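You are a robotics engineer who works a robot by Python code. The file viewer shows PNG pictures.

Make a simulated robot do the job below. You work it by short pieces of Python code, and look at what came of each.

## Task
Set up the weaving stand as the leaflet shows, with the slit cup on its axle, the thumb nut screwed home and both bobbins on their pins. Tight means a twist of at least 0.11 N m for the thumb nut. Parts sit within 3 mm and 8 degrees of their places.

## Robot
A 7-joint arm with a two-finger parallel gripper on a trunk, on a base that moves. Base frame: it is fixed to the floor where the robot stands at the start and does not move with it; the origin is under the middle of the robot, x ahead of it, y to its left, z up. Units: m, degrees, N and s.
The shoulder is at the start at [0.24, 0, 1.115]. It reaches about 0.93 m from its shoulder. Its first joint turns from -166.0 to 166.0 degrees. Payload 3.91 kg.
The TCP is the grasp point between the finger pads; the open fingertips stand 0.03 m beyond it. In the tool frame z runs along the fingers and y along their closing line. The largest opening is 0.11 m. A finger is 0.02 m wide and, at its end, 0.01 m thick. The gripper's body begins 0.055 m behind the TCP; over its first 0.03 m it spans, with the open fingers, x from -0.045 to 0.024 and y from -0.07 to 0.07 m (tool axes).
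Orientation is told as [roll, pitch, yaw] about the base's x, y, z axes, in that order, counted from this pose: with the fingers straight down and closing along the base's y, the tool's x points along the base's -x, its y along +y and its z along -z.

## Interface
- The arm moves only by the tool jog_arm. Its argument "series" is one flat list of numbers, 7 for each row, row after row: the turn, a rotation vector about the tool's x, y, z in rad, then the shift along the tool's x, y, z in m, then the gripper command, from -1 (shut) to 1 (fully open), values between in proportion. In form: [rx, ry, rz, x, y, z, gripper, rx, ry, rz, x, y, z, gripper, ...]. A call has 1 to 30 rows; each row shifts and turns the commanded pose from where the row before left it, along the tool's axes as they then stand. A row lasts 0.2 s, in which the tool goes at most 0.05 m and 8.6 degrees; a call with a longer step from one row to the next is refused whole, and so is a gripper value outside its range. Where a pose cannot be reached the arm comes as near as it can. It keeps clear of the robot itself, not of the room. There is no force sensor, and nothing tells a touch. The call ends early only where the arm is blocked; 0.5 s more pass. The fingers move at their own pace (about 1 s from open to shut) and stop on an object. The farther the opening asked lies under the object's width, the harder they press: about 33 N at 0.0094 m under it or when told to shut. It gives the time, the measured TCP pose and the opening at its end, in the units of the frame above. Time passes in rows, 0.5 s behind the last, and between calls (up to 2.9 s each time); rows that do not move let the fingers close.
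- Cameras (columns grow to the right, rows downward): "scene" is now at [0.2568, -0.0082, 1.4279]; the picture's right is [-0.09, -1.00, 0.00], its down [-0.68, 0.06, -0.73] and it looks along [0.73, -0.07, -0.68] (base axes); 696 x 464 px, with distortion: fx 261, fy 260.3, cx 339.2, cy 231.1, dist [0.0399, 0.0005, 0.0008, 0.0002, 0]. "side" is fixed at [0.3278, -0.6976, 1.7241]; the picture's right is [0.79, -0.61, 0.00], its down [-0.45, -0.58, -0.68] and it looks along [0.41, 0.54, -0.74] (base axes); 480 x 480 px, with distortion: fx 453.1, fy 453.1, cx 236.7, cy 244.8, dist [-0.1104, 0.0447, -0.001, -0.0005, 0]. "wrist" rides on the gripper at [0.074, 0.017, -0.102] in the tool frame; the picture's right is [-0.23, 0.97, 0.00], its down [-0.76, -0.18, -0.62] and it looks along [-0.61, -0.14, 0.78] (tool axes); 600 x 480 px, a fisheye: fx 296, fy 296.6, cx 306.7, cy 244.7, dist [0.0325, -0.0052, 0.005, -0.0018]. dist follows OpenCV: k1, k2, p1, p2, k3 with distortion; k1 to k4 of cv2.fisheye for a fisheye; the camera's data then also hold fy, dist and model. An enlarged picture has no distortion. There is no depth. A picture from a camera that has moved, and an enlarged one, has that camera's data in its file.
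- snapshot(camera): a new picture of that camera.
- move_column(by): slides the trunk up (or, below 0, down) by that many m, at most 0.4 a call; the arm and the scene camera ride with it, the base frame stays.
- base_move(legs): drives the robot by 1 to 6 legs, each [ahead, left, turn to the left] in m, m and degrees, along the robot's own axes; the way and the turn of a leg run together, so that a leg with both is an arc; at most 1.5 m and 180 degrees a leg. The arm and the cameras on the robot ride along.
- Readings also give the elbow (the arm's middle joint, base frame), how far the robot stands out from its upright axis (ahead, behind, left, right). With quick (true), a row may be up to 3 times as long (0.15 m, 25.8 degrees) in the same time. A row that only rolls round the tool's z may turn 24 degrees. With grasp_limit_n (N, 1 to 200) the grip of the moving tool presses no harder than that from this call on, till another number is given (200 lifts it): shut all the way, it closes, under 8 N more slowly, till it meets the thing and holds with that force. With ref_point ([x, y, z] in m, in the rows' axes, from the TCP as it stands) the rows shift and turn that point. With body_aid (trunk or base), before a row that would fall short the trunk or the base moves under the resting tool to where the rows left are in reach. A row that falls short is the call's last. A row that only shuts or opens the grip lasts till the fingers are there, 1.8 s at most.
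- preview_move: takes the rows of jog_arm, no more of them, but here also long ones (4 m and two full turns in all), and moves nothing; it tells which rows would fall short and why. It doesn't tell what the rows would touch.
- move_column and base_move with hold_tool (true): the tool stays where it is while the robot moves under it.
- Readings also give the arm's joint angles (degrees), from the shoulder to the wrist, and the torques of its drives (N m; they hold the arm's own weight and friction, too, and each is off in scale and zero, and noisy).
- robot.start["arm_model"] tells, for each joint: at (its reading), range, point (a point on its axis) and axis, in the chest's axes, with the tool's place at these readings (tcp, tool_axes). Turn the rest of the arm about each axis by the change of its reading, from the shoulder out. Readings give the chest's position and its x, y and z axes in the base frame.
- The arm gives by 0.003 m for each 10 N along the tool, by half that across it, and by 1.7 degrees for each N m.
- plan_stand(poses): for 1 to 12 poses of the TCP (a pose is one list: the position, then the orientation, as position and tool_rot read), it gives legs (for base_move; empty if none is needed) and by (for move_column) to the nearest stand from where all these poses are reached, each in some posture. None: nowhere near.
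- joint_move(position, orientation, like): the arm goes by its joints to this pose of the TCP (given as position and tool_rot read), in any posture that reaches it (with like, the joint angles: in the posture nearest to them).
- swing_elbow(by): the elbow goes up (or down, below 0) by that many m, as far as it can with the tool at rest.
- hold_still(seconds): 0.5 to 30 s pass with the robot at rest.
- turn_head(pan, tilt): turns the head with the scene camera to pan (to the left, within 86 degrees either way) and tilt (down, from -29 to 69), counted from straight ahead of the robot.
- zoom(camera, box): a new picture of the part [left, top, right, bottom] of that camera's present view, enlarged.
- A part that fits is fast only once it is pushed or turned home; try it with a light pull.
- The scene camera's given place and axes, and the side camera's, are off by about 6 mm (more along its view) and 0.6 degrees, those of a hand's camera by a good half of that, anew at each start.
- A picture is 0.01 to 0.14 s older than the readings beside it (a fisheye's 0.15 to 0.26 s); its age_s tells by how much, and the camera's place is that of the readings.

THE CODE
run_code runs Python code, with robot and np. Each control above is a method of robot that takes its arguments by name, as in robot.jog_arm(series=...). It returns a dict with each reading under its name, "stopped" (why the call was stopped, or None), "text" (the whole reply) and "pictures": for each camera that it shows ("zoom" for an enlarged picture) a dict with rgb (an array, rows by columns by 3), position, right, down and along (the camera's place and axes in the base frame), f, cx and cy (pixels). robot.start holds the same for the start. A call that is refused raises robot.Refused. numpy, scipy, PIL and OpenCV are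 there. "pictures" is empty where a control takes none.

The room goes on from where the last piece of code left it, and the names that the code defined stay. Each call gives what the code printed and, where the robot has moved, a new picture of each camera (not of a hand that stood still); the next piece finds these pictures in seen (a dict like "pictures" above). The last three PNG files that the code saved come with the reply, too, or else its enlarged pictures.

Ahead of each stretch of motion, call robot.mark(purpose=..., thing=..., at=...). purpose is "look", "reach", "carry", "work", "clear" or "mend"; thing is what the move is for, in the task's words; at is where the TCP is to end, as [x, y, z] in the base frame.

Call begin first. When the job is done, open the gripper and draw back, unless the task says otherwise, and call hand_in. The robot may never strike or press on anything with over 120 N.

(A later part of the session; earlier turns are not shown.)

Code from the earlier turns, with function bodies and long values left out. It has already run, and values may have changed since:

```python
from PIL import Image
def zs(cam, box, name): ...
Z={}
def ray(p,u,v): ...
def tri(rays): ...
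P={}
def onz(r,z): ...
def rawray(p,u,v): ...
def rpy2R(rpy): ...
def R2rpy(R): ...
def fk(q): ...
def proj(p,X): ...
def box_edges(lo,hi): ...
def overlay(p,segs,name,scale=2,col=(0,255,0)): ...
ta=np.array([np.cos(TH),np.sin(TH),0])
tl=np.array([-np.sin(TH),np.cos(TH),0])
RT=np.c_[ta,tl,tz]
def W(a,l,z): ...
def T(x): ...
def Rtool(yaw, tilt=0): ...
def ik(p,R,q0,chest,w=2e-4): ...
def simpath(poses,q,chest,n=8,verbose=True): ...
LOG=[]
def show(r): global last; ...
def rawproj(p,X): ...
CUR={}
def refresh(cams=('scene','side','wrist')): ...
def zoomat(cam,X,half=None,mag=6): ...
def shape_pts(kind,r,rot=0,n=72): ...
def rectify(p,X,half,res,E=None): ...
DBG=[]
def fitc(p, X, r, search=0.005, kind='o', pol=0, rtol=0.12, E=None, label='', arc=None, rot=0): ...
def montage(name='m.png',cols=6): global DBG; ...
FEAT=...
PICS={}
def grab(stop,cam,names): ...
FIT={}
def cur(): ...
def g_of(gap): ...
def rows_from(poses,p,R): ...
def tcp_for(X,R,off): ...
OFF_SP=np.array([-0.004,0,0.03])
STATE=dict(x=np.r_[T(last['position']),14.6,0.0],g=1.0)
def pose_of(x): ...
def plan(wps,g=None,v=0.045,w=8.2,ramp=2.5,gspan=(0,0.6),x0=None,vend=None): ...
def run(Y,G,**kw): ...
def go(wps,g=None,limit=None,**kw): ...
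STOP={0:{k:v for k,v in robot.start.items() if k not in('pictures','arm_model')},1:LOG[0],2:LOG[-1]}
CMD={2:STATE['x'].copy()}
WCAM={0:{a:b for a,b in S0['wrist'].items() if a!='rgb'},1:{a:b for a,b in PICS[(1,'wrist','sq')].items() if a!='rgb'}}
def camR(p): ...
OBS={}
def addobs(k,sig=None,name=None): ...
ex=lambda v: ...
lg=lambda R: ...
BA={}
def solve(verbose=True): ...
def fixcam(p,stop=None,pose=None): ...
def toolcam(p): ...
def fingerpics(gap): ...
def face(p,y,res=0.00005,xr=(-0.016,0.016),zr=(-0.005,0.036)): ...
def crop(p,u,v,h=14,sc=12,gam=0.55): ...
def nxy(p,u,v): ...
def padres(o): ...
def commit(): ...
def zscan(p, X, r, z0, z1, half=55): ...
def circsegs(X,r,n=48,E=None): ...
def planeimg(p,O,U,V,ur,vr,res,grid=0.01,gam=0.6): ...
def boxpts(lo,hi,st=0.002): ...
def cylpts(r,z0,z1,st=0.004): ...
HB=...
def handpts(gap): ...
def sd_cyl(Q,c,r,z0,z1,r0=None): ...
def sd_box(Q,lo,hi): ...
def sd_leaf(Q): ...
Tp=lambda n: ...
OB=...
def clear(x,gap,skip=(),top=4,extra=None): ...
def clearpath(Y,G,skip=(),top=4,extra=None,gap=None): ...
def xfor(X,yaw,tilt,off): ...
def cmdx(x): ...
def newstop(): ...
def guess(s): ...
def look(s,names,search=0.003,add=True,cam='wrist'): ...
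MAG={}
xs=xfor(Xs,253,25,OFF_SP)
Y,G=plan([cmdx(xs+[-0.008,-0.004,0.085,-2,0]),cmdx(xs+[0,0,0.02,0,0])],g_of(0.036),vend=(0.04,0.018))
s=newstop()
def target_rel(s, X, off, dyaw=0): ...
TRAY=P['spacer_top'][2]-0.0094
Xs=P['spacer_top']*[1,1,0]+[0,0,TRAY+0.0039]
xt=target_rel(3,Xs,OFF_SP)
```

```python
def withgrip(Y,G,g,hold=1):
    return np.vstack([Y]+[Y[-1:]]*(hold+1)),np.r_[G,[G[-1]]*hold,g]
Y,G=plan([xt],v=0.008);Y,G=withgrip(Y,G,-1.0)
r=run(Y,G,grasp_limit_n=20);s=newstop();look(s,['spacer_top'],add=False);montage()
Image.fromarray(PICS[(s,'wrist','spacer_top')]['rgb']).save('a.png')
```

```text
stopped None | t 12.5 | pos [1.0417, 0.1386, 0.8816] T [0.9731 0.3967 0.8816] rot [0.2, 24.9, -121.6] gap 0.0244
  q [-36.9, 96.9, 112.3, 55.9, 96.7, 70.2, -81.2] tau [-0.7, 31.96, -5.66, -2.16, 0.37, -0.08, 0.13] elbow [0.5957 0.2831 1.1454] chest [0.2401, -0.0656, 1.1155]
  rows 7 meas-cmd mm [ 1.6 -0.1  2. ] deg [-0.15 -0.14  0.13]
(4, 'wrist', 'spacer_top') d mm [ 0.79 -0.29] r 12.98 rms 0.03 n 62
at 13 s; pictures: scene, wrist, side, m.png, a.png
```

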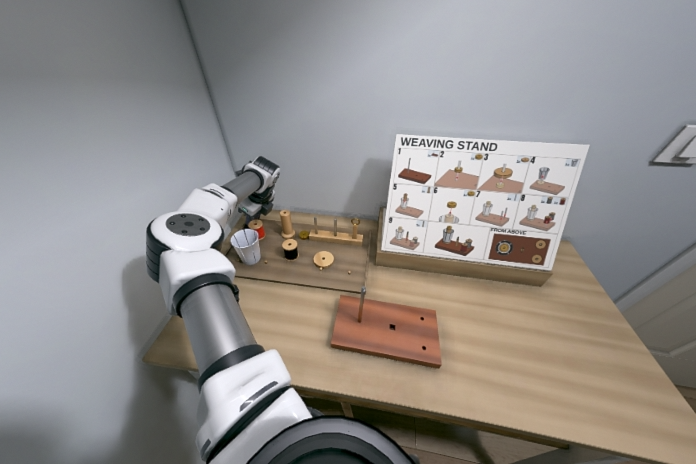

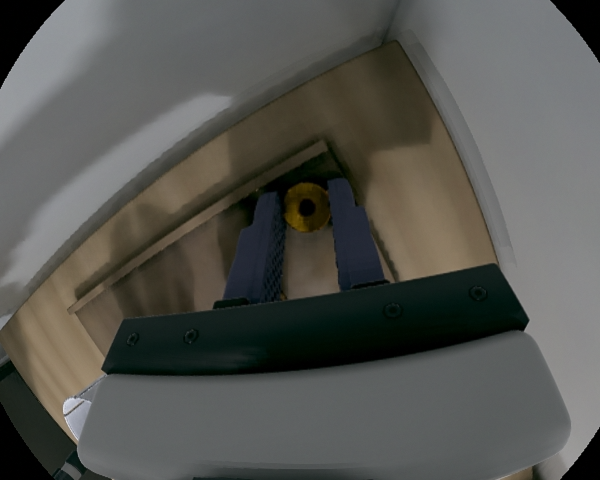

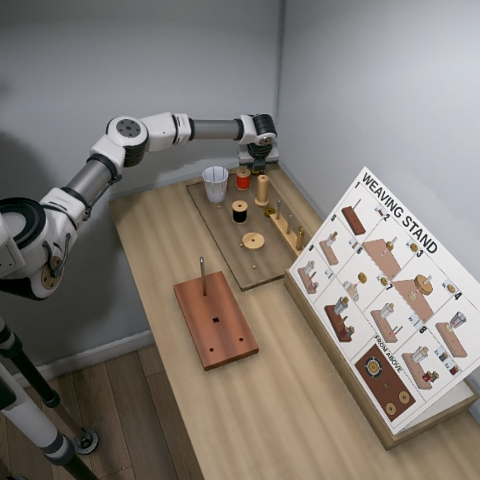

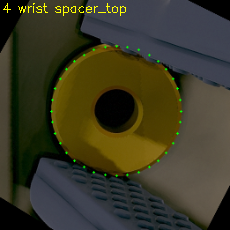

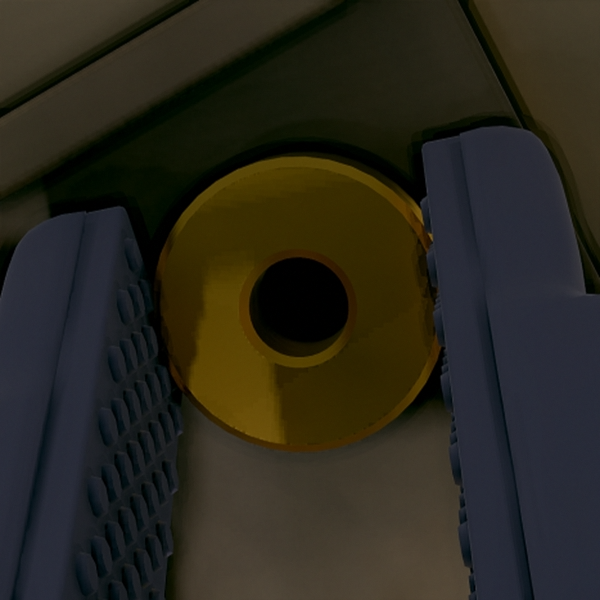

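```python
def held_center(s,name,zworld):
    # tool coordinates of the rim centre seen at stop s, taken at world height zworld
    k=(s,'wrist',name);p=PICS[k];pc,Rc=guess(s);o,d=ray(fixcam(p,pose=(pc,Rc)),*FIT[k]['uv']);X=onz((o,d),zworld)
    return BA['mt'][0]+BA['mt'][1]@(Rc.T@(X-pc))
hc=held_center(4,'spacer_top',P['spacer_top'][2]);print(hc)
ch=np.array(last['chest position']);q=np.array(last['joint angles'])
for yaw in(100,120,150,230,253):
    xa=xfor(P['axle_top']+[0,0,0.025],yaw,25,hc);xb=xfor(P['axle_top']*[1,1,0]+[0,0,0.875],yaw,25,hc)
    print(yaw);simpath([('up',)+pose_of(STATE['x']+[0,0,0.12,0,0]),('a',)+pose_of(xa),('b',)+pose_of(xb)],q,ch)
    print(clear(xb,0.0244))
```

```text
[-1.43722192e-03 -4.31367507e-05  2.54361217e-02]
100
up [-38. 106. 108.  55.  91.  78. -76.] err 0.0000 elbow [0.5864 0.278  1.2019] max l 0.284
a [-70.  95.  71. 135.  61.  77.  28.] err 0.0000 elbow [0.4128 0.3747 1.1616] max l 0.377
b [-71.  87.  95. 138.  83.  67.  30.] err 0.0000 elbow [0.4063 0.378  1.0915] max l 0.379
[(3.2, 'fingers', 'board'), (7.0, 'body', 'axle'), (8.2, 'fingers', 'axle'), (18.9, 'fingers', 'tray')]
120
up [-38. 106. 108.  55.  91.  78. -76.] err 0.0000 elbow [0.5864 0.278  1.2019] max l 0.284
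a [-74. 101.  70. 140.  65.  69.   7.] err 0.0000 elbow [0.3854 0.3733 1.193 ] max l 0.373
b [-73.  93.  97. 144.  92.  59.   5.] err 0.0000 elbow [0.3945 0.3804 1.1279] max l 0.380
[(3.2, 'fingers', 'board'), (7.0, 'body', 'axle'), (8.2, 'fingers', 'axle'), (18.9, 'fingers', 'tray')]
150
up [-38. 106. 108.  55.  91.  78. -76.] err 0.0000 elbow [0.5864 0.278  1.2019] max l 0.284
a [-76. 108.  68. 147.  75.  64. -32.] err 0.0000 elbow [0.3744 0.3602 1.2412] max l 0.360
b [-65. 114. 105. 147. 103.  42. -42.] err 0.0180 elbow [0.4374 0.343  1.2552] max l 0.343
[(3.2, 'fingers', 'board'), (7.0, 'body', 'axle'), (8.2, 'fingers', 'axle'), (18.9, 'fingers', 'tray')]
230
up [-38. 106. 108.  55.  91.  78. -76.] err 0.0000 elbow [0.5864 0.278  1.2019] max l 0.284
a [ -51.  123.   74.  142.   78.   89. -130.] err 0.0000 elbow [0.498  0.2799 1.3186] max l 0.309
b [ -38.  112.  104.  146.  105.   84. -145.] err 0.0000 elbow [0.5762 0.2719 1.2394] max l 0.279
[(3.2, 'fingers', 'board'), (7.0, 'body', 'axle'), (8.2, 'fingers', 'axle'), (18.9, 'fingers', 'tray')]
253
up [-38. 106. 108.  55.  91.  78. -76.] err 0.0000 elbow [0.5864 0.278  1.2019] max l 0.284
a [ -45.  124.   79.  136.   72.   95. -150.] err 0.0000 elbow [0.5264 0.2594 1.3202] max l 0.304
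b [ -33.  113.  106.  140.   94.   86. -163.] err 0.0000 elbow [0.5955 0.247  1.2491] max l 0.259
[(3.2, 'fingers', 'board'), (7.0, 'body', 'axle'), (8.2, 'fingers', 'axle'), (18.9, 'fingers', 'tray')]
at 13 s; pictures: none, as the robot has not moved
```

```python
def heldcyl(hc,tilt,r,z0,z1):
    up=np.array([np.sin(np.radians(tilt)),0,-np.cos(np.radians(tilt))]);e1=np.array([0,1.,0]);e2=np.cross(up,e1)
    return hc+cylpts(r,z0,z1,0.003)@np.array([e1,e2,up])
x0=STATE['x'].copy()
xa=cmdx(xfor(P['axle_top']+[0,0,0.008+0.0094],112,25,hc))
Y,G=plan([x0+[0,0,0.035,0,0],x0+[-0.012,-0.012,0.105,-8,0],[0.82,0.21,1.055,185,25],xa+[0.02,0.025,0.026,12,0],xa],vend=(0.015,0.012))
print(len(Y),clearpath(Y[1:],G[1:],extra=heldcyl(hc,25,0.013,-0.0094,0),gap=0.0244,top=6))
robot.mark(purpose='carry',thing='brass spacer ring',at=list(W(*xfor(P['axle_top']*[1,1,0]+[0,0,0.875],112,25,hc)[:3])))
r=run(Y,G);s=newstop();look(s,['hole_far','hole_near','sq'],search=0.004);montage()
PICS[(s,'wrist','held')]=p=zoomat('wrist',P['axle_top']+[0,0,0.017]);Image.fromarray(p['rgb']).save('a.png')
PICS[(s,'side','held')]=p=zoomat('side',P['axle_top']+[0,0,0.01]);PICS[(s,'scene','held')]=p2=zoomat('scene',P['axle_top']+[0,0,0.01])
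Image.fromarray(np.hstack([p['rgb'][:460],p2['rgb'][:460]])).save('b.png')
```

```text
22 [(11.1, 'held', 'axle'), (12.7, 'fingers', 'axle'), (28.1, 'fingers', 'red'), (35.9, 'held', 'red'), (41.1, 'held', 'rim'), (43.3, 'cam', 'wall')]
stopped None | t 17.4 | pos [0.653, -0.1409, 1.0381] T [0.6674 0.0283 1.0381] rot [0.0, 24.9, 97.1] gap 0.0244
  q [-70.9, 93.7, 70.1, 138.4, 66.9, 75.9, 13.4] tau [-0.31, 15.36, -6.03, -2.46, -0.14, -0.55, -0.03] elbow [0.4059 0.3766 1.1487] chest [0.2401, -0.0656, 1.1157]
  rows 22 meas-cmd mm [-0.2 -1.1  0.7] deg [ 0.09  0.04 -0.09]
(5, 'wrist', 'hole_far') d mm [-2.8  -1.31] r 4.46 rms 0.04 n 72
(5, 'wrist', 'hole_near') d mm [-3.01 -0.92] r 4.51 rms 0.04 n 72
(5, 'wrist', 'sq') d mm [-2.62 -0.92] r 6.71 rms 0.03 n 63
at 17 s; pictures: scene, wrist, side, m.png, a.png, b.png
```

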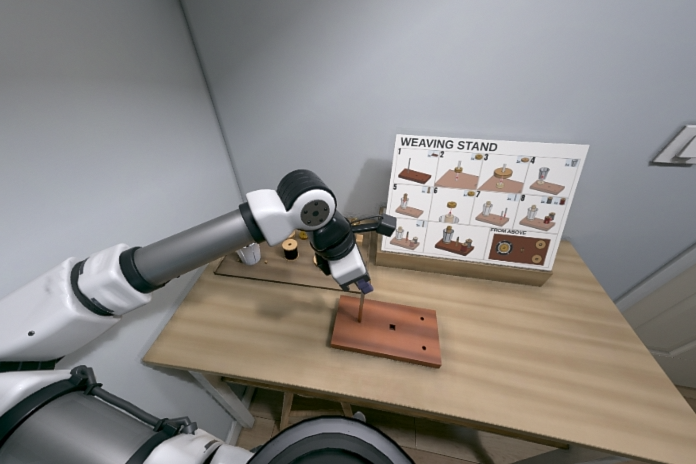

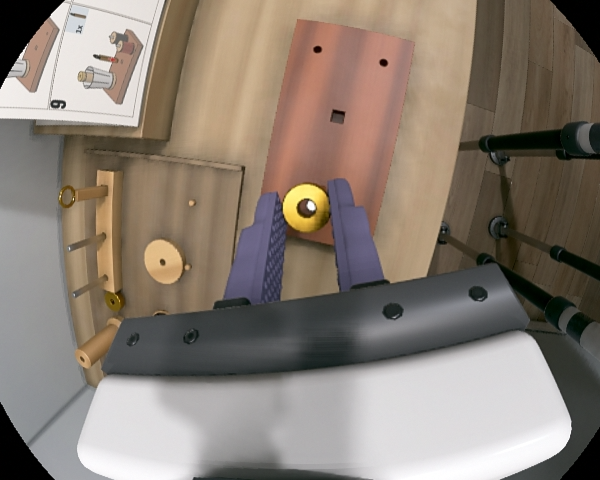

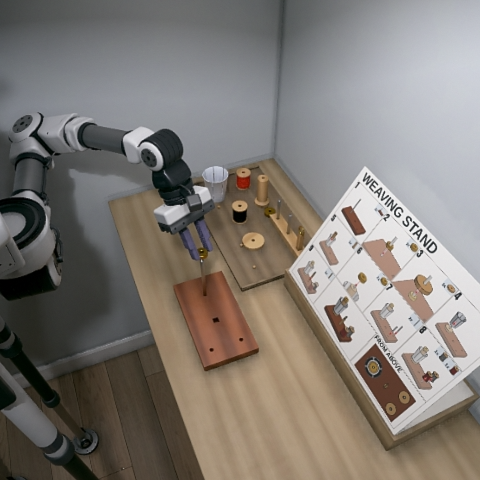

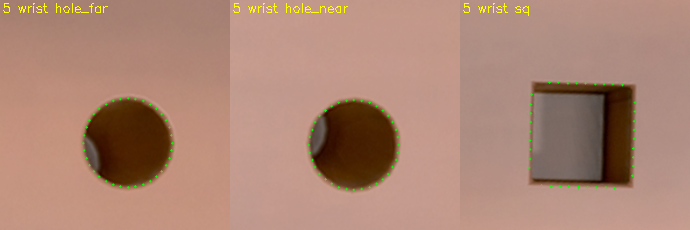

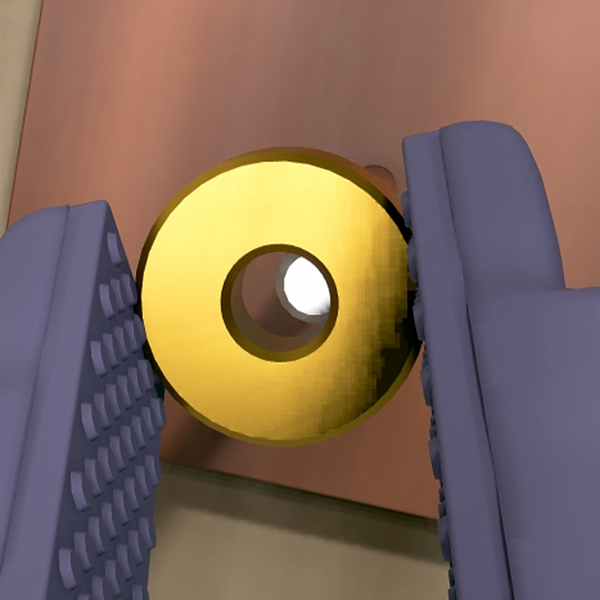

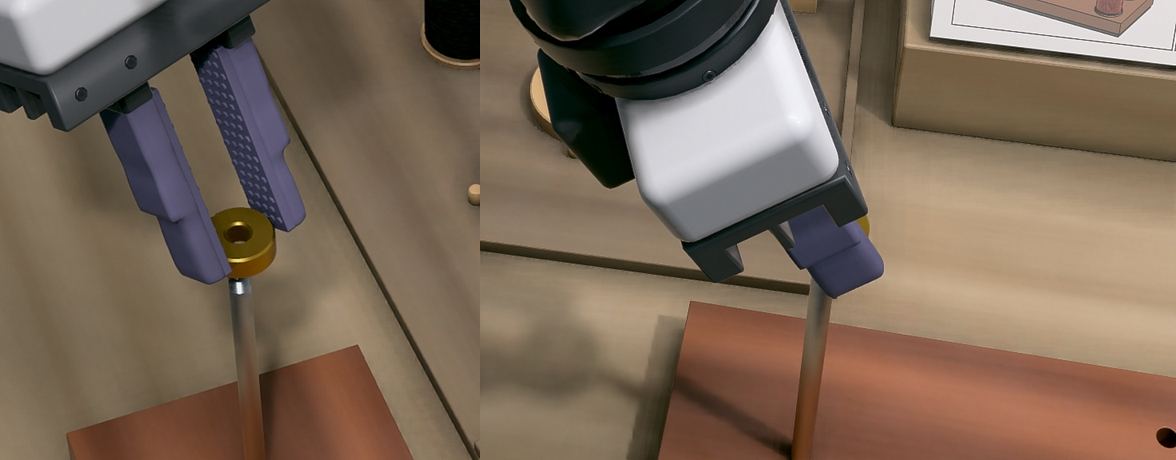

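```python
for k in [(0,'scene','sleeve_top')]: OBS.pop(k)
P['pin1_top']=W(0.9417,0.1806,0.9316);P['pin2_top']=W(0.9428,0.1208,0.9323)
look(5,['disc_top','sleeve_top','pin1_top','pin2_top'],search=0.004)
e=solve(False);commit()
def fitobs(k,pic,X,r,name=None,sig=0.06,add=True,**kw):
    PICS[k]=pic;q=fixcam(pic,k[0] if k[1]=='wrist' else 1)
    FIT[k]=f=fitc(q,X,r,label='%d %s %s'%k,**dict(dict(rtol=0.04,search=0.002),**kw))
    print(k,'d mm',np.round(RT.T@(f['X']-X)*1e3,2)[:2],'r %.2f rms %.2f n %d'%(f['r']*1e3,f['rms'],f['n']))
    if add: addobs(k,sig,name)
    return f
p5,R5=BA[('tcp',5)];P['held5']=p5+R5@hc+[0,0,0.0007]
pw=PICS[(5,'wrist','held')]
f=fitobs((5,'wrist','held5'),pw,P['held5'],0.0122,pol=-1)
f=fitobs((5,'wrist','held5h'),pw,P['held5'],0.0052,pol=1,add=False)
f=fitobs((5,'wrist','axle_top'),pw,P['axle_top'],0.003,pol=-1,search=0.0015,arc=(70,80))
f=fitobs((5,'side','held5'),PICS[(5,'side','held')],P['held5'],0.0125,search=0.003,sig=0.2)
montage()
```

```text
(5, 'wrist', 'disc_top') d mm [-1.62 -2.67] r 28.67 rms 0.06 n 72
(5, 'wrist', 'sleeve_top') d mm [-1.98 -3.87] r 13.82 rms 0.05 n 57
(5, 'wrist', 'pin1_top') d mm [-1.79 -0.73] r 3.06 rms 0.08 n 60
(5, 'wrist', 'pin2_top') d mm [-3.85 -1.14] r 3.00 rms 0.12 n 64
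(5, 'wrist', 'held5') d mm [-0.05  0.15] r 12.21 rms 0.03 n 50
(5, 'wrist', 'held5h') d mm [-0.05  0.16] r 5.19 rms 0.01 n 72
(5, 'wrist', 'axle_top') d mm [-0.33 -0.  ] r 2.93 rms 0.02 n 29
(5, 'side', 'held5') d mm [-0.21  0.64] r 12.11 rms 0.05 n 52
at 17 s; pictures: m.png
```

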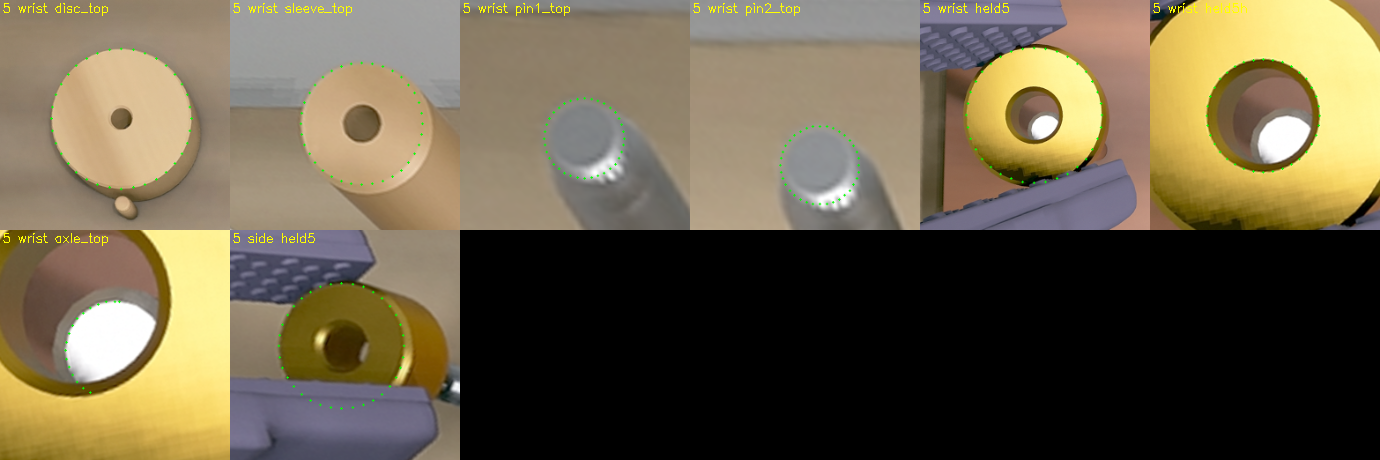

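```python
e=solve();commit()
print('held - axle mm',np.round(RT.T@(P['held5']-P['axle_top'])*1e3,2))
p5,R5=BA[('tcp',5)];hc5=R5.T@(P['held5']-p5);print(hc5)
# axle foot from the fixed cameras: overlay an upright axle
foot=P['axle_top']*[1,1,0]+[0,0,P['sq'][2]]
for nm,q in(('a.png',fixcam(PICS[(1,'scene','axle_top')],1)),('b.png',fixcam(PICS[(1,'wrist','sq')],1))):
    ims=[planeimg(q,foot,-tl,-ta,(-0.012,0.012),(-0.012,0.012),0.00006,grid=0.004) for q in(fixcam(PICS[(1,'scene','axle_top')],1),fixcam(PICS[(1,'wrist','sq')],1),fixcam(dict(Z['s3'],cam='side')))]
Image.fromarray(np.hstack(ims)).save('a.png')
```

```text
cost 71.5 dof 186
mt [ 3.6  1.4 -2.3 -9.2 -0.3 -3.1] +- [0.3 0.2 0.6 1.  0.8 0.9]
side [ 0.5 -1.2  4.7  1.2 -0.5  4.2] +- [1.3 1.4 1.7 1.3 1.1 1. ]
scene [-5.1 -2.9  1.2 -1.6 11.9 -0.7] +- [0.8 0.8 0.9 1.  1.  1. ]
cmd [ 0.7 -0.6  1.3 -1.3 -0.8  2.7] +- [0.5 0.5 0.6 2.  2.  2.1]
axle_top [0.6702 0.0205 0.9989] [0.4 0.4 0.7]
black_top [0.8516 0.2367 0.9003] [0.3 0.3 0.8]
cup_hole [0.8247 0.3492 0.8458] [ 6.3  0.7 19. ]
cup_top [0.8268 0.3504 0.9313] [0.6 0.4 1. ]
disc_top [0.8487 0.1405 0.8601] [0.4 0.3 0.8]
held5 [0.6719 0.0203 1.0165] [0.4 0.4 0.9]
hole_far [ 0.7007 -0.1223  0.8657] [0.5 0.6 0.8]
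hole_near [ 0.6327 -0.1206  0.8657] [0.5 0.6 0.8]
nut_top [0.9357 0.2204 0.8636] [0.6 0.4 0.9]
pad [0.0091 0.0032 0.0294] [0.1 0.1 0.5]
pin1_top [0.9418 0.1818 0.933 ] [0.5 0.4 0.8]
pin2_top [0.9428 0.1217 0.9326] [0.5 0.5 0.8]
red_top [0.9176 0.3639 0.9003] [0.4 0.3 0.8]
sleeve_top [0.936  0.2717 0.9426] [0.4 0.3 0.8]
spacer_top [0.9749 0.4055 0.8578] [0.4 0.4 1. ]
sq [ 0.6683 -0.0545  0.8658] [0.4 0.5 0.8]
worst [('padhack', array([-673.27,  886.72])), ((5, 'wrist', 'pin2_top'), array([-0.63, -0.43])), ((0, 'side', 'sleeve_top'), array([ 0.63, -0.09])), ((2, 'wrist', 'pin2_top'), array([-0.54,  0.13])), ((0, 'side', 'spacer_top'), array([-0.46,  0.02])), ((5, 'wrist', 'disc_top'), array([0.29, 0.32]))]
held - axle mm [ 1.65 -0.23 17.59]
[-9.95067755e-04  3.41933847e-05  2.41965855e-02]
at 17 s; pictures: a.png
```

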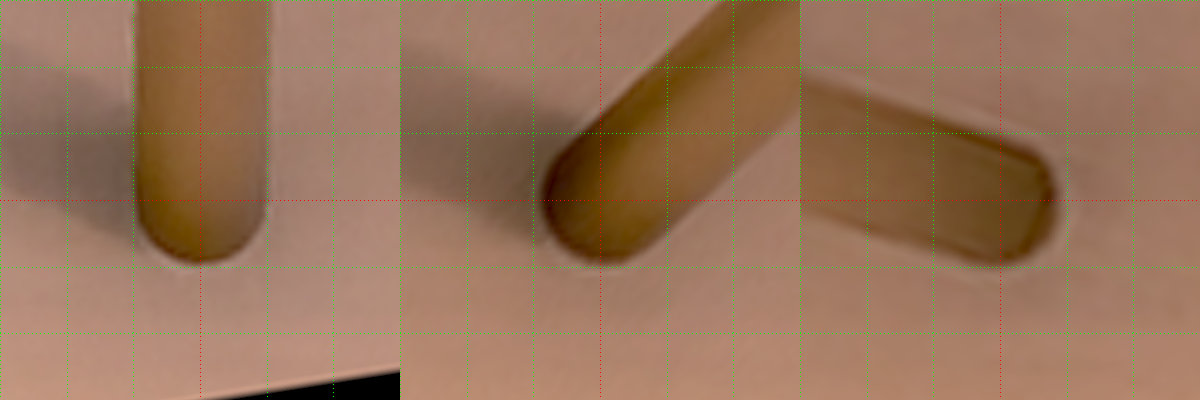

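```python
x0=STATE['x'].copy();d=RT.T@(P['axle_top']-P['held5'])
Y=np.array([x0+[d[0]*a,d[1]*a,-z,0,0] for a,z in((0.6,0.0015),(1,0.0035),(1,0.006),(1,0.009),(1,0.012))]);G=np.full(len(Y),-1.)
r=run(Y,G);s=newstop();look(s,['hole_far','hole_near','sq'],search=0.003)
e=solve(False)
pw=zoomat('wrist',P['axle_top']+[0,0,0.005]);Image.fromarray(pw['rgb']).save('a.png')
p6,R6=BA[('tcp',s)];X=p6+R6@hc5
f=fitobs((s,'wrist','held'),pw,X,0.0052,pol=1,add=False);f2=fitobs((s,'wrist','axle_top'),pw,BA['P']['axle_top'],0.003,pol=-1,add=False)
print(np.round(RT.T@(f['X']-f2['X'])*1e3,2), np.round(RT.T@(p6-BA[('tcp',5)][0])*1e3,2));montage()
```

```text
stopped None | t 18.8 | pos [0.6525, -0.1395, 1.0279] T [0.6666 0.0295 1.0279] rot [0.0, 24.9, 97.1] gap 0.0244
  q [-71.4, 93.0, 71.9, 139.4, 68.6, 75.1, 13.4] tau [-1.06, 15.56, -5.73, -1.59, -0.19, -0.48, -0.01] elbow [0.4023 0.3809 1.1462] chest [0.2401, -0.0656, 1.1157]
  rows 5 meas-cmd mm [ 0.7 -0.1  2.5] deg [ 0.09  0.04 -0.09]
(6, 'wrist', 'hole_far') d mm [0.72 0.58] r 4.45 rms 0.03 n 72
(6, 'wrist', 'hole_near') d mm [0.77 0.49] r 4.48 rms 0.04 n 72
(6, 'wrist', 'sq') d mm [0.66 0.48] r 6.67 rms 0.04 n 71
(6, 'wrist', 'held') d mm [-0.    0.01] r 5.18 rms 0.01 n 72
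(6, 'wrist', 'axle_top') d mm [-0.42 -0.08] r 2.97 rms 0.01 n 72
[-0.56 -0.12  6.42] [ -2.58  -0.   -11.19]
at 19 s; pictures: scene, wrist, side, a.png, m.png
```

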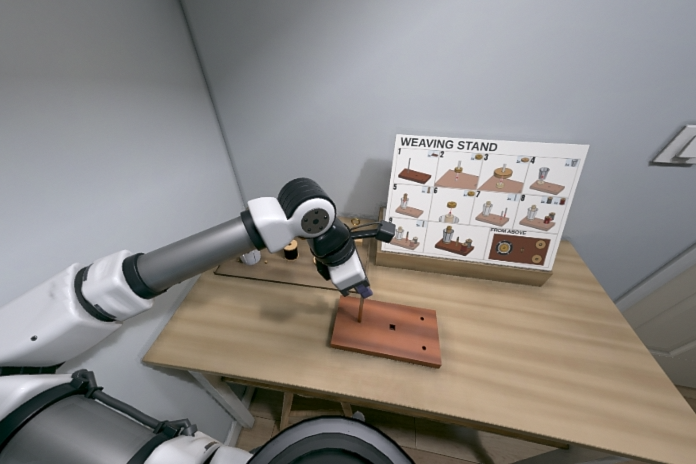

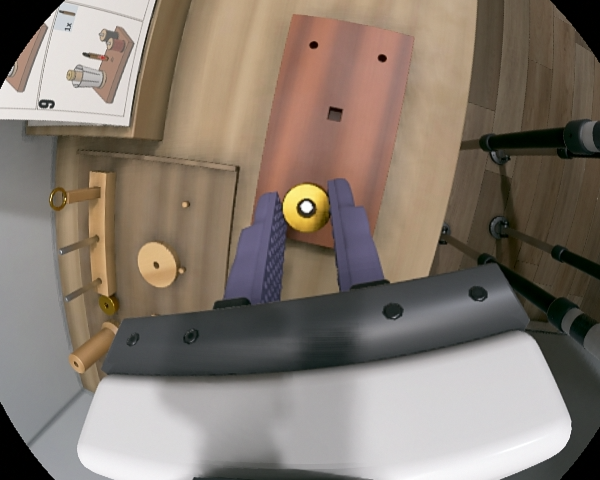

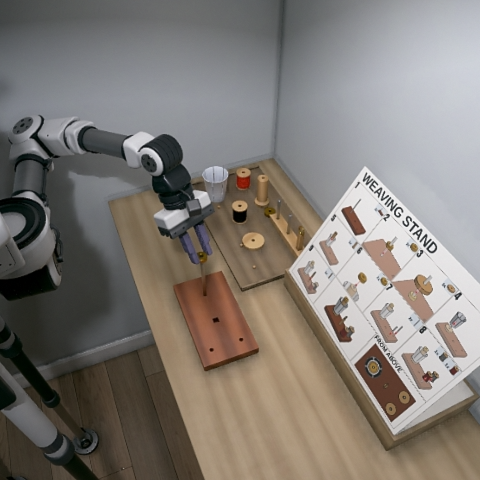

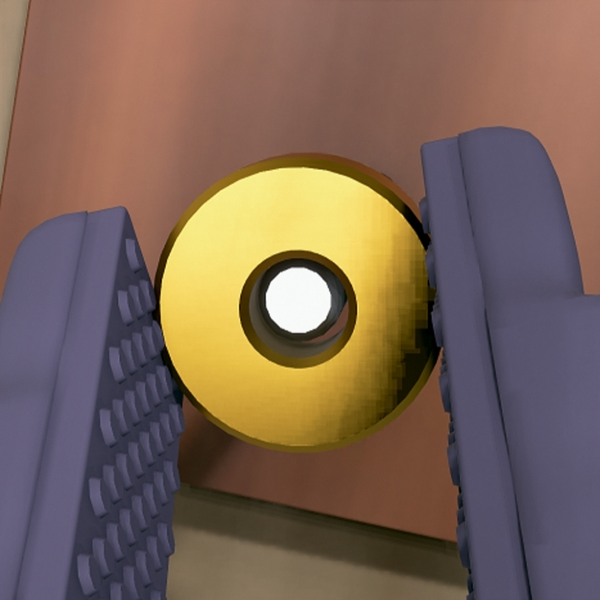

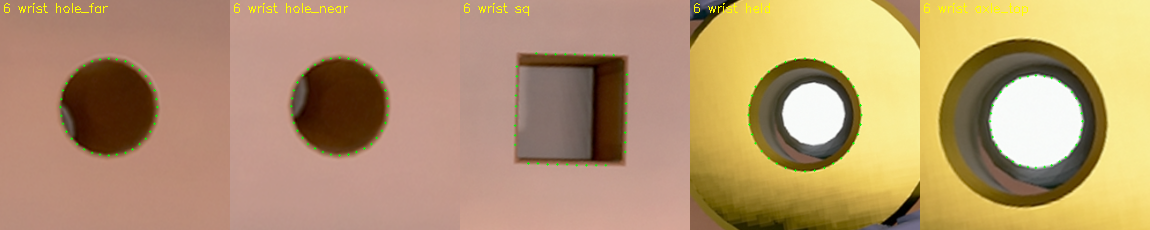

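```python
addobs((6,'wrist','axle_top'),0.04);e=solve(False);commit()
TRAY=P['disc_top'][2]-0.0117;BOARD=P['sq'][2];print(TRAY,BOARD)
OB['axle']=lambda Q:sd_cyl(Q,Tp('axle_top'),0.004,0.86,P['axle_top'][2]);OB['board']=lambda Q:sd_box(Q,[0.606,-0.156,0.84],[0.735,0.078,BOARD])
xt=target_rel(6,P['axle_top']*[1,1,0]+[0,0,BOARD+0.0108],hc5);print(np.round(xt-CMD[6],4),clear(xt-cmdx(xt)+xt,0.036))
Y,G=plan([xt],v=0.013,vend=(0.006,0.005));print(len(Y))
r=run(Y,G);s=newstop();look(s,['hole_far','hole_near','sq'],search=0.003);montage()
PICS[(s,'side','held')]=p=zoomat('side',foot+[0,0,0.02]);PICS[(s,'scene','held')]=p2=zoomat('scene',foot+[0,0,0.02])
Image.fromarray(np.hstack([p['rgb'][:460],p2['rgb'][:460]])).save('b.png')
```

```text
0.848395218850981 0.8655657396021793
[ 0.0006  0.0002 -0.1289  0.      0.    ] [(1.0, 'fingers', 'board'), (6.9, 'body', 'axle'), (13.6, 'fingers', 'axle'), (18.1, 'fingers', 'tray')]
14
stopped None | t 21.8 | pos [0.6532, -0.1404, 0.8978] T [0.6675 0.0288 0.8978] rot [-0.1, 25.0, 97.2] gap 0.0244
  q [-72.9, 85.5, 94.7, 141.6, 90.2, 66.5, 15.2] tau [-0.44, 15.06, -5.57, 0.54, -0.08, -0.53, -0.06] elbow [0.3951 0.3805 1.0833] chest [0.2401, -0.0656, 1.1157]
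  rows 14 meas-cmd mm [ 1.  -1.   1.4] deg [ 0.03 -0.08  0.05]
out of view hole_far
out of view hole_near
(7, 'wrist', 'sq') d mm [0.32 0.74] r 6.61 rms 0.03 n 71
at 22 s; pictures: scene, wrist, side, m.png, b.png
```

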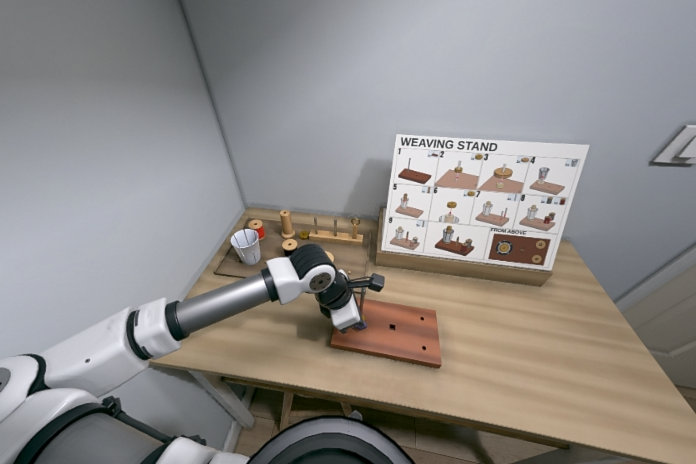

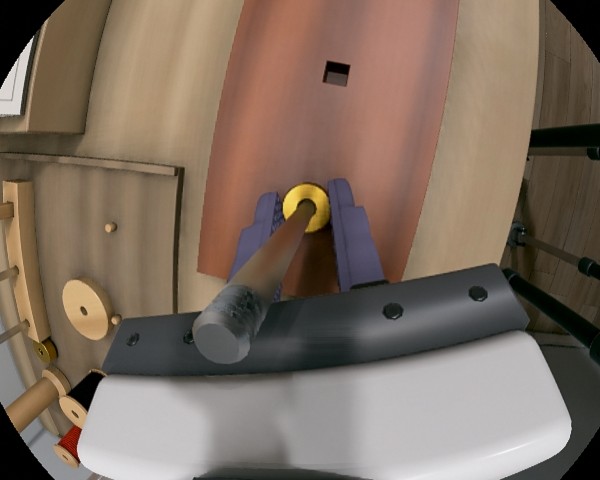

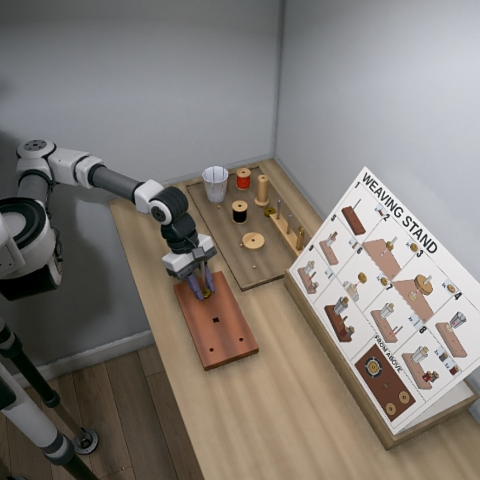

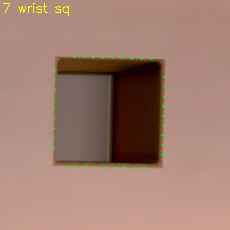

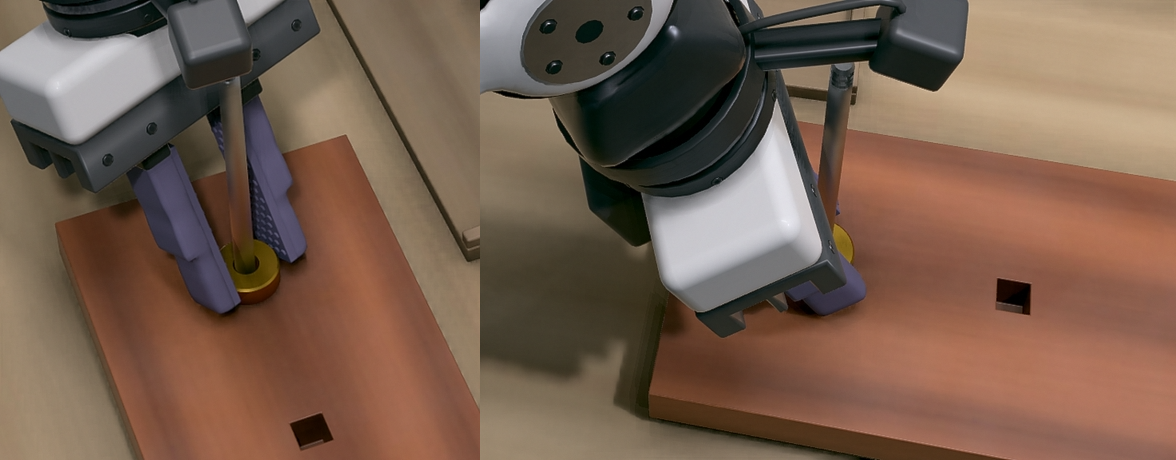

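```python
pth=zoomat('wrist',P['axle_top']-[0,0,0.005],mag=3.5);Image.fromarray(pth['rgb']).save('c.png');PICS[(7,'wrist','thread')]=pth
Xd=P['disc_top']*[1,1,0]+[0,0,TRAY+0.004]
for yaw in(130,140,150,160): print(yaw,clear(xfor(Xd,yaw,25,OFF_SP),0.07,skip=('disc','tray')))
xd=cmdx(xfor(Xd,140,25,OFF_SP));x0=STATE['x'].copy()
robot.mark(purpose='clear',thing='brass spacer ring',at=list(W(*(x0[:3]+[-0.01,0.04,0.07]))))
r=run(x0[None],[g_of(0.038)])
Y,G=plan([x0+[-0.003,0.01,0.025,0,0],x0+[0.01,0.055,0.068,4,0],xd+[-0.06,-0.02,0.07,-8,0],xd+[0,0,0.022,0,0]],g_of(0.072),gspan=(0.2,0.7),vend=(0.015,0.014))
print(len(Y),clearpath(Y,G,top=6))
robot.mark(purpose='reach',thing='wooden disc',at=list(W(*xd[:3])))
r=run(Y,G);s=newstop();MAG['disc_top']=3.5;look(s,['disc_top','pin1_top','pin2_top'],search=0.003);montage()
```

```text
130 [(11.9, 'fingers', 'studs'), (20.4, 'fingers', 'black'), (21.5, 'body', 'black'), (34.3, 'fingers', 'holder')]
140 [(17.1, 'fingers', 'black'), (17.3, 'fingers', 'studs'), (21.5, 'body', 'black'), (38.3, 'fingers', 'holder')]
150 [(17.4, 'fingers', 'black'), (22.6, 'body', 'black'), (22.6, 'fingers', 'studs'), (43.5, 'fingers', 'holder')]
160 [(20.4, 'fingers', 'black'), (27.9, 'fingers', 'studs'), (29.3, 'body', 'black'), (49.8, 'fingers', 'holder')]
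stopped None | t 22.6 | pos [0.6531, -0.1405, 0.8978] T [0.6674 0.0287 0.8978] rot [-0.1, 25.0, 97.2] gap 0.0386
  q [-72.9, 85.5, 94.7, 141.7, 90.2, 66.5, 15.2] tau [-0.77, 15.07, -5.66, 0.44, -0.12, -0.45, 0.0] elbow [0.3951 0.3805 1.0833] chest [0.2401, -0.0656, 1.1157]
  rows 1 meas-cmd mm [ 0.9 -1.1  1.4] deg [ 0.03 -0.08  0.05]
10 [(11.0, 'fingers', 'axle'), (12.3, 'body', 'axle'), (12.7, 'fingers', 'board'), (13.6, 'fingers', 'disc'), (22.0, 'fingers', 'tray'), (24.2, 'fingers', 'black')]
stopped None | t 25.1 | pos [0.8524, -0.0703, 0.9024] T [0.8426 0.1468 0.9024] rot [-0.3, 24.8, 125.2] gap 0.0721
  q [-63.4, 88.8, 91.6, 111.0, 88.6, 64.3, 7.9] tau [-0.87, 20.69, -7.94, -0.23, -0.1, -0.53, 0.03] elbow [0.4557 0.3666 1.0964] chest [0.2414, -0.0633, 1.1048]
  rows 10 meas-cmd mm [1.4 0.1 0.6] deg [ 0.34 -0.02  0.03]
(8, 'wrist', 'disc_top') d mm [0.55 1.23] r 28.78 rms 0.06 n 61
(8, 'wrist', 'pin1_top') d mm [-0.42  1.7 ] r 2.60 rms 0.04 n 66
(8, 'wrist', 'pin2_top') d mm [-0.87  1.48] r 2.60 rms 0.03 n 58
at 25 s; pictures: scene, wrist, side, c.png, m.png
```

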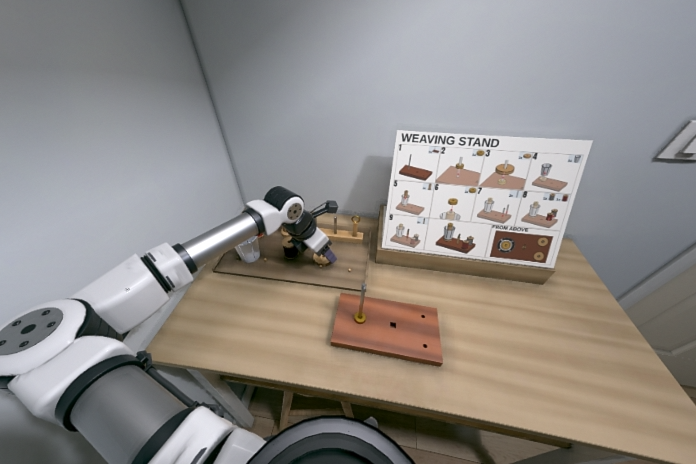

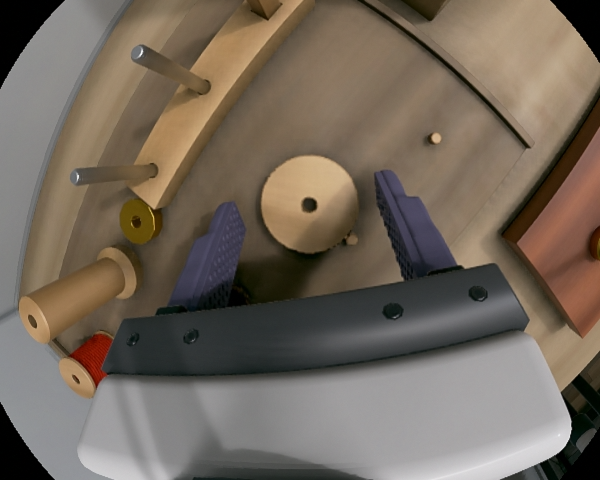

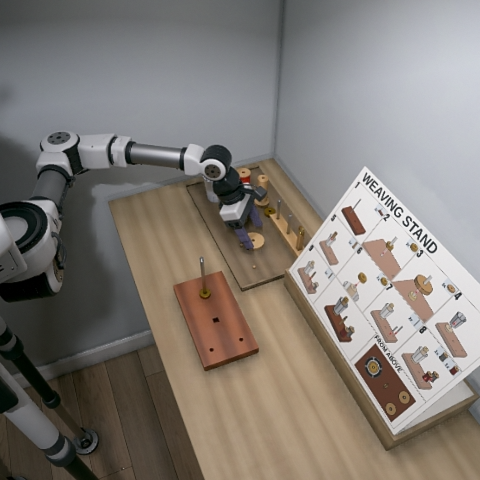

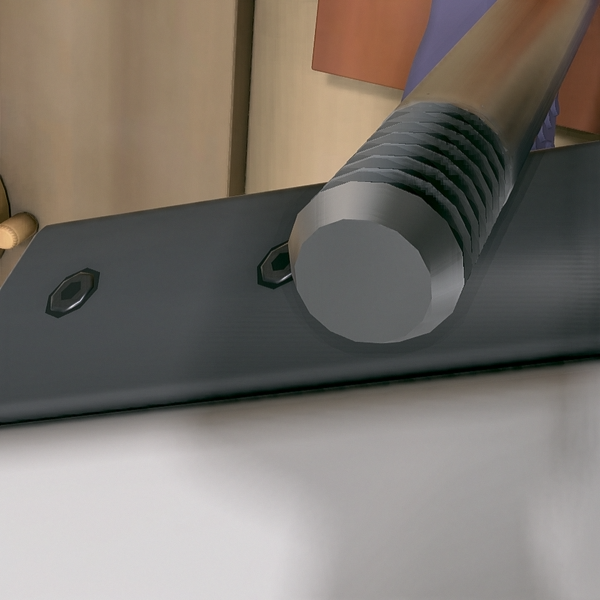

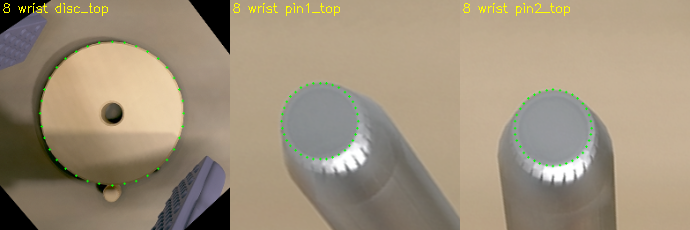

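```python
for n in('pin1_top','pin2_top'):
    addobs((8,'wrist',n),0.08)
    for st in(2,5): addobs((st,'wrist',n),0.6)
look(8,['nut_top'],search=0.003);DBG.clear()
e=solve();commit()
TRAY=P['disc_top'][2]-0.0115
Xd=P['disc_top']*[1,1,0]+[0,0,TRAY+0.0042]
xt=target_rel(8,Xd,OFF_SP);print(np.round(xt-CMD[8],4))
Y,G=plan([xt],v=0.009);Y,G=withgrip(Y,G,-1.0)
r=run(Y,G,grasp_limit_n=20);s=newstop();look(s,['disc_top'],add=False);montage()
```

```text
(8, 'wrist', 'nut_top') d mm [0.32 1.46] r 15.54 rms 0.09 n 65
cost 93.4 dof 240
mt [  3.8   1.3  -2.  -10.2   0.6  -2.8] +- [0.3 0.1 0.6 0.9 0.7 0.9]
side [ 0.6 -0.3  5.   2.  -0.6  3.5] +- [1.2 1.3 1.5 1.1 1.  0.9]
scene [-4.8 -2.3  1.5 -0.8 11.1 -0.6] +- [0.7 0.8 0.8 1.  1.  1. ]
cmd [ 0.6 -0.6  1.4  0.4 -1.   1.6] +- [0.4 0.4 0.4 1.6 1.6 1.6]
axle_top [0.6704 0.0207 0.9985] [0.3 0.3 0.7]
black_top [0.8516 0.2371 0.9002] [0.3 0.2 0.8]
cup_hole [0.8248 0.3497 0.8458] [ 6.3  0.6 19. ]
cup_top [0.8268 0.3508 0.9311] [0.6 0.4 0.9]
disc_top [0.849  0.1409 0.8597] [0.3 0.2 0.8]
held5 [0.6721 0.0205 1.016 ] [0.3 0.3 0.8]
hole_far [ 0.701  -0.122   0.8651] [0.3 0.5 0.8]
hole_near [ 0.633  -0.1203  0.8651] [0.3 0.5 0.8]
nut_top [0.9361 0.221  0.8633] [0.5 0.3 0.9]
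pad [0.0092 0.0032 0.0297] [0.1 0.1 0.4]
pin1_top [0.9414 0.1826 0.9332] [0.5 0.3 0.8]
pin2_top [0.9423 0.1221 0.9323] [0.5 0.3 0.8]
red_top [0.9177 0.3644 0.9002] [0.3 0.3 0.8]
sleeve_top [0.936  0.2722 0.9425] [0.4 0.3 0.7]
spacer_top [0.9749 0.4059 0.8579] [0.4 0.3 0.9]
sq [ 0.6685 -0.0542  0.8652] [0.3 0.4 0.8]
worst [('padhack', array([-673.89,  886.39])), ((2, 'wrist', 'pin2_top'), array([-1.3 ,  0.37])), ((2, 'wrist', 'pin1_top'), array([-0.69,  0.26])), ((0, 'side', 'sleeve_top'), array([ 0.56, -0.04])), ((5, 'side', 'held5'), array([ 0.5 , -0.07])), ((5, 'wrist', 'pin1_top'), array([-0.12,  0.45]))]
[ 0.      0.0008 -0.0219  0.      0.    ]
stopped None | t 27.7 | pos [0.851, -0.0693, 0.8821] T [0.841  0.1474 0.8821] rot [-0.3, 24.9, 125.2] gap 0.057
  q [-63.5, 87.4, 93.7, 110.7, 90.5, 62.7, 8.2] tau [-0.64, 20.83, -7.73, 0.13, -0.12, -0.35, -0.01] elbow [0.4536 0.3655 1.0872] chest [0.2415, -0.0633, 1.1048]
  rows 7 meas-cmd mm [-0.2 -0.1  2.2] deg [ 0.27 -0.1   0.03]
(9, 'wrist', 'disc_top') d mm [-0.31  0.19] r 28.93 rms 0.06 n 66
at 28 s; pictures: scene, wrist, side, m.png
```

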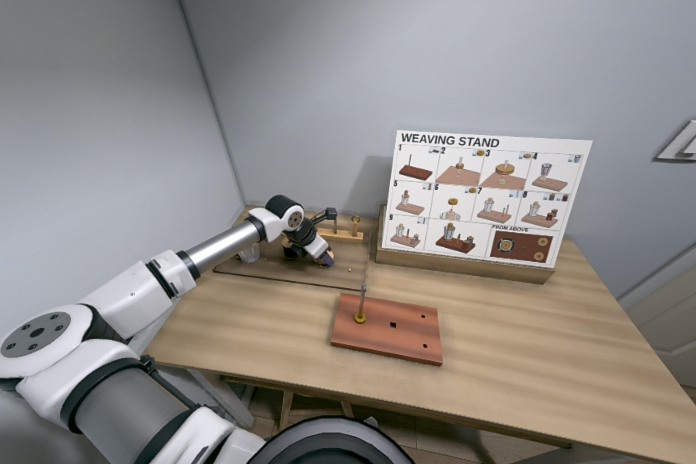

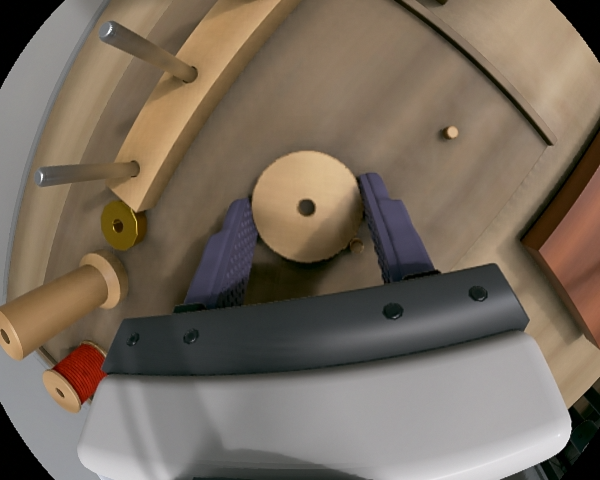

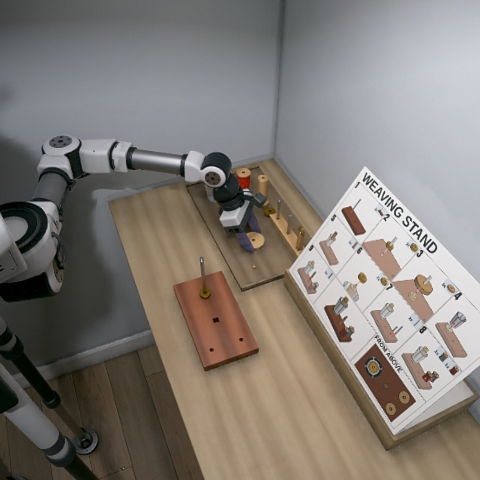

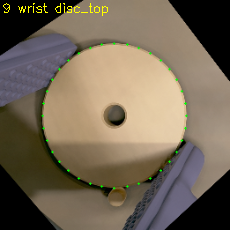

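```python
hc=held_center(9,'disc_top',P['disc_top'][2]);print(hc)
x0=STATE['x'].copy()
xa=cmdx(xfor(P['axle_top']+[0,0,0.007+0.0115],115,25,hc))
Y,G=plan([x0+[0,0,0.03,0,0],x0+[-0.04,-0.028,0.125,-7,0],xa+[0.035,0.024,0.02,6,0],xa],vend=(0.015,0.012))
print(len(Y),clearpath(Y[1:],G[1:],extra=heldcyl(hc,25,0.029,-0.0115,0),gap=0.057,top=6,skip=('disc',)))
robot.mark(purpose='carry',thing='wooden disc',at=list(W(*xfor(P['axle_top']*[1,1,0]+[0,0,BOARD+0.022],115,25,hc)[:3])))
r=run(Y,G);s=newstop();look(s,['hole_far','hole_near'],search=0.003)
del OB['disc']
pw=zoomat('wrist',P['axle_top']+[0,0,0.018]);Image.fromarray(pw['rgb']).save('a.png')
ps=zoomat('side',P['axle_top']+[0,0,0.01]);Image.fromarray(ps['rgb']).save('b.png')
e=solve(False);p_,R_=BA[('tcp',s)];nm='held%d'%s;P[nm]=p_+R_@hc+[0,0,0.0005]
f=fitobs((s,'wrist',nm),pw,P[nm],0.0052,pol=0,rtol=0.03)
f=fitobs((s,'wrist','axle_top'),pw,BA['P']['axle_top'],0.003,pol=-1,search=0.0015,arc=(70,90),add=False)
f=fitobs((s,'side',nm),ps,P[nm],0.0285,search=0.003,sig=0.2,rtol=0.02)
montage()
```

```text
[-5.11275505e-04  9.14560864e-05  2.41500650e-02]
11 [(19.6, 'held', 'axle'), (22.1, 'fingers', 'axle'), (36.5, 'held', 'studs'), (38.7, 'fingers', 'black'), (42.0, 'fingers', 'studs'), (44.3, 'held', 'tray')]
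stopped None | t 30.2 | pos [0.6522, -0.1396, 1.038] T [0.6663 0.0293 1.038 ] rot [-0.1, 24.9, 100.3] gap 0.057
  q [-72.0, 95.8, 68.7, 138.8, 65.7, 74.8, 10.3] tau [-0.43, 15.76, -5.31, -2.36, -0.14, -0.49, -0.06] elbow [0.3984 0.3767 1.1576] chest [0.2415, -0.0633, 1.1048]
  rows 11 meas-cmd mm [ 0.7 -0.7  0.3] deg [ 0.13 -0.04  0.03]
(10, 'wrist', 'hole_far') d mm [-3.47 -2.83] r 4.44 rms 0.03 n 72
(10, 'wrist', 'hole_near') d mm [-3.03 -2.09] r 4.47 rms 0.03 n 72
(10, 'wrist', 'held10') d mm [0.05 0.11] r 5.22 rms 0.01 n 70
(10, 'wrist', 'axle_top') d mm [ 0.47 -1.26] r 2.73 rms 0.02 n 19
(10, 'side', 'held10') d mm [-2.25 -1.29] r 28.94 rms 0.10 n 53
at 30 s; pictures: scene, wrist, side, a.png, b.png, m.png
```

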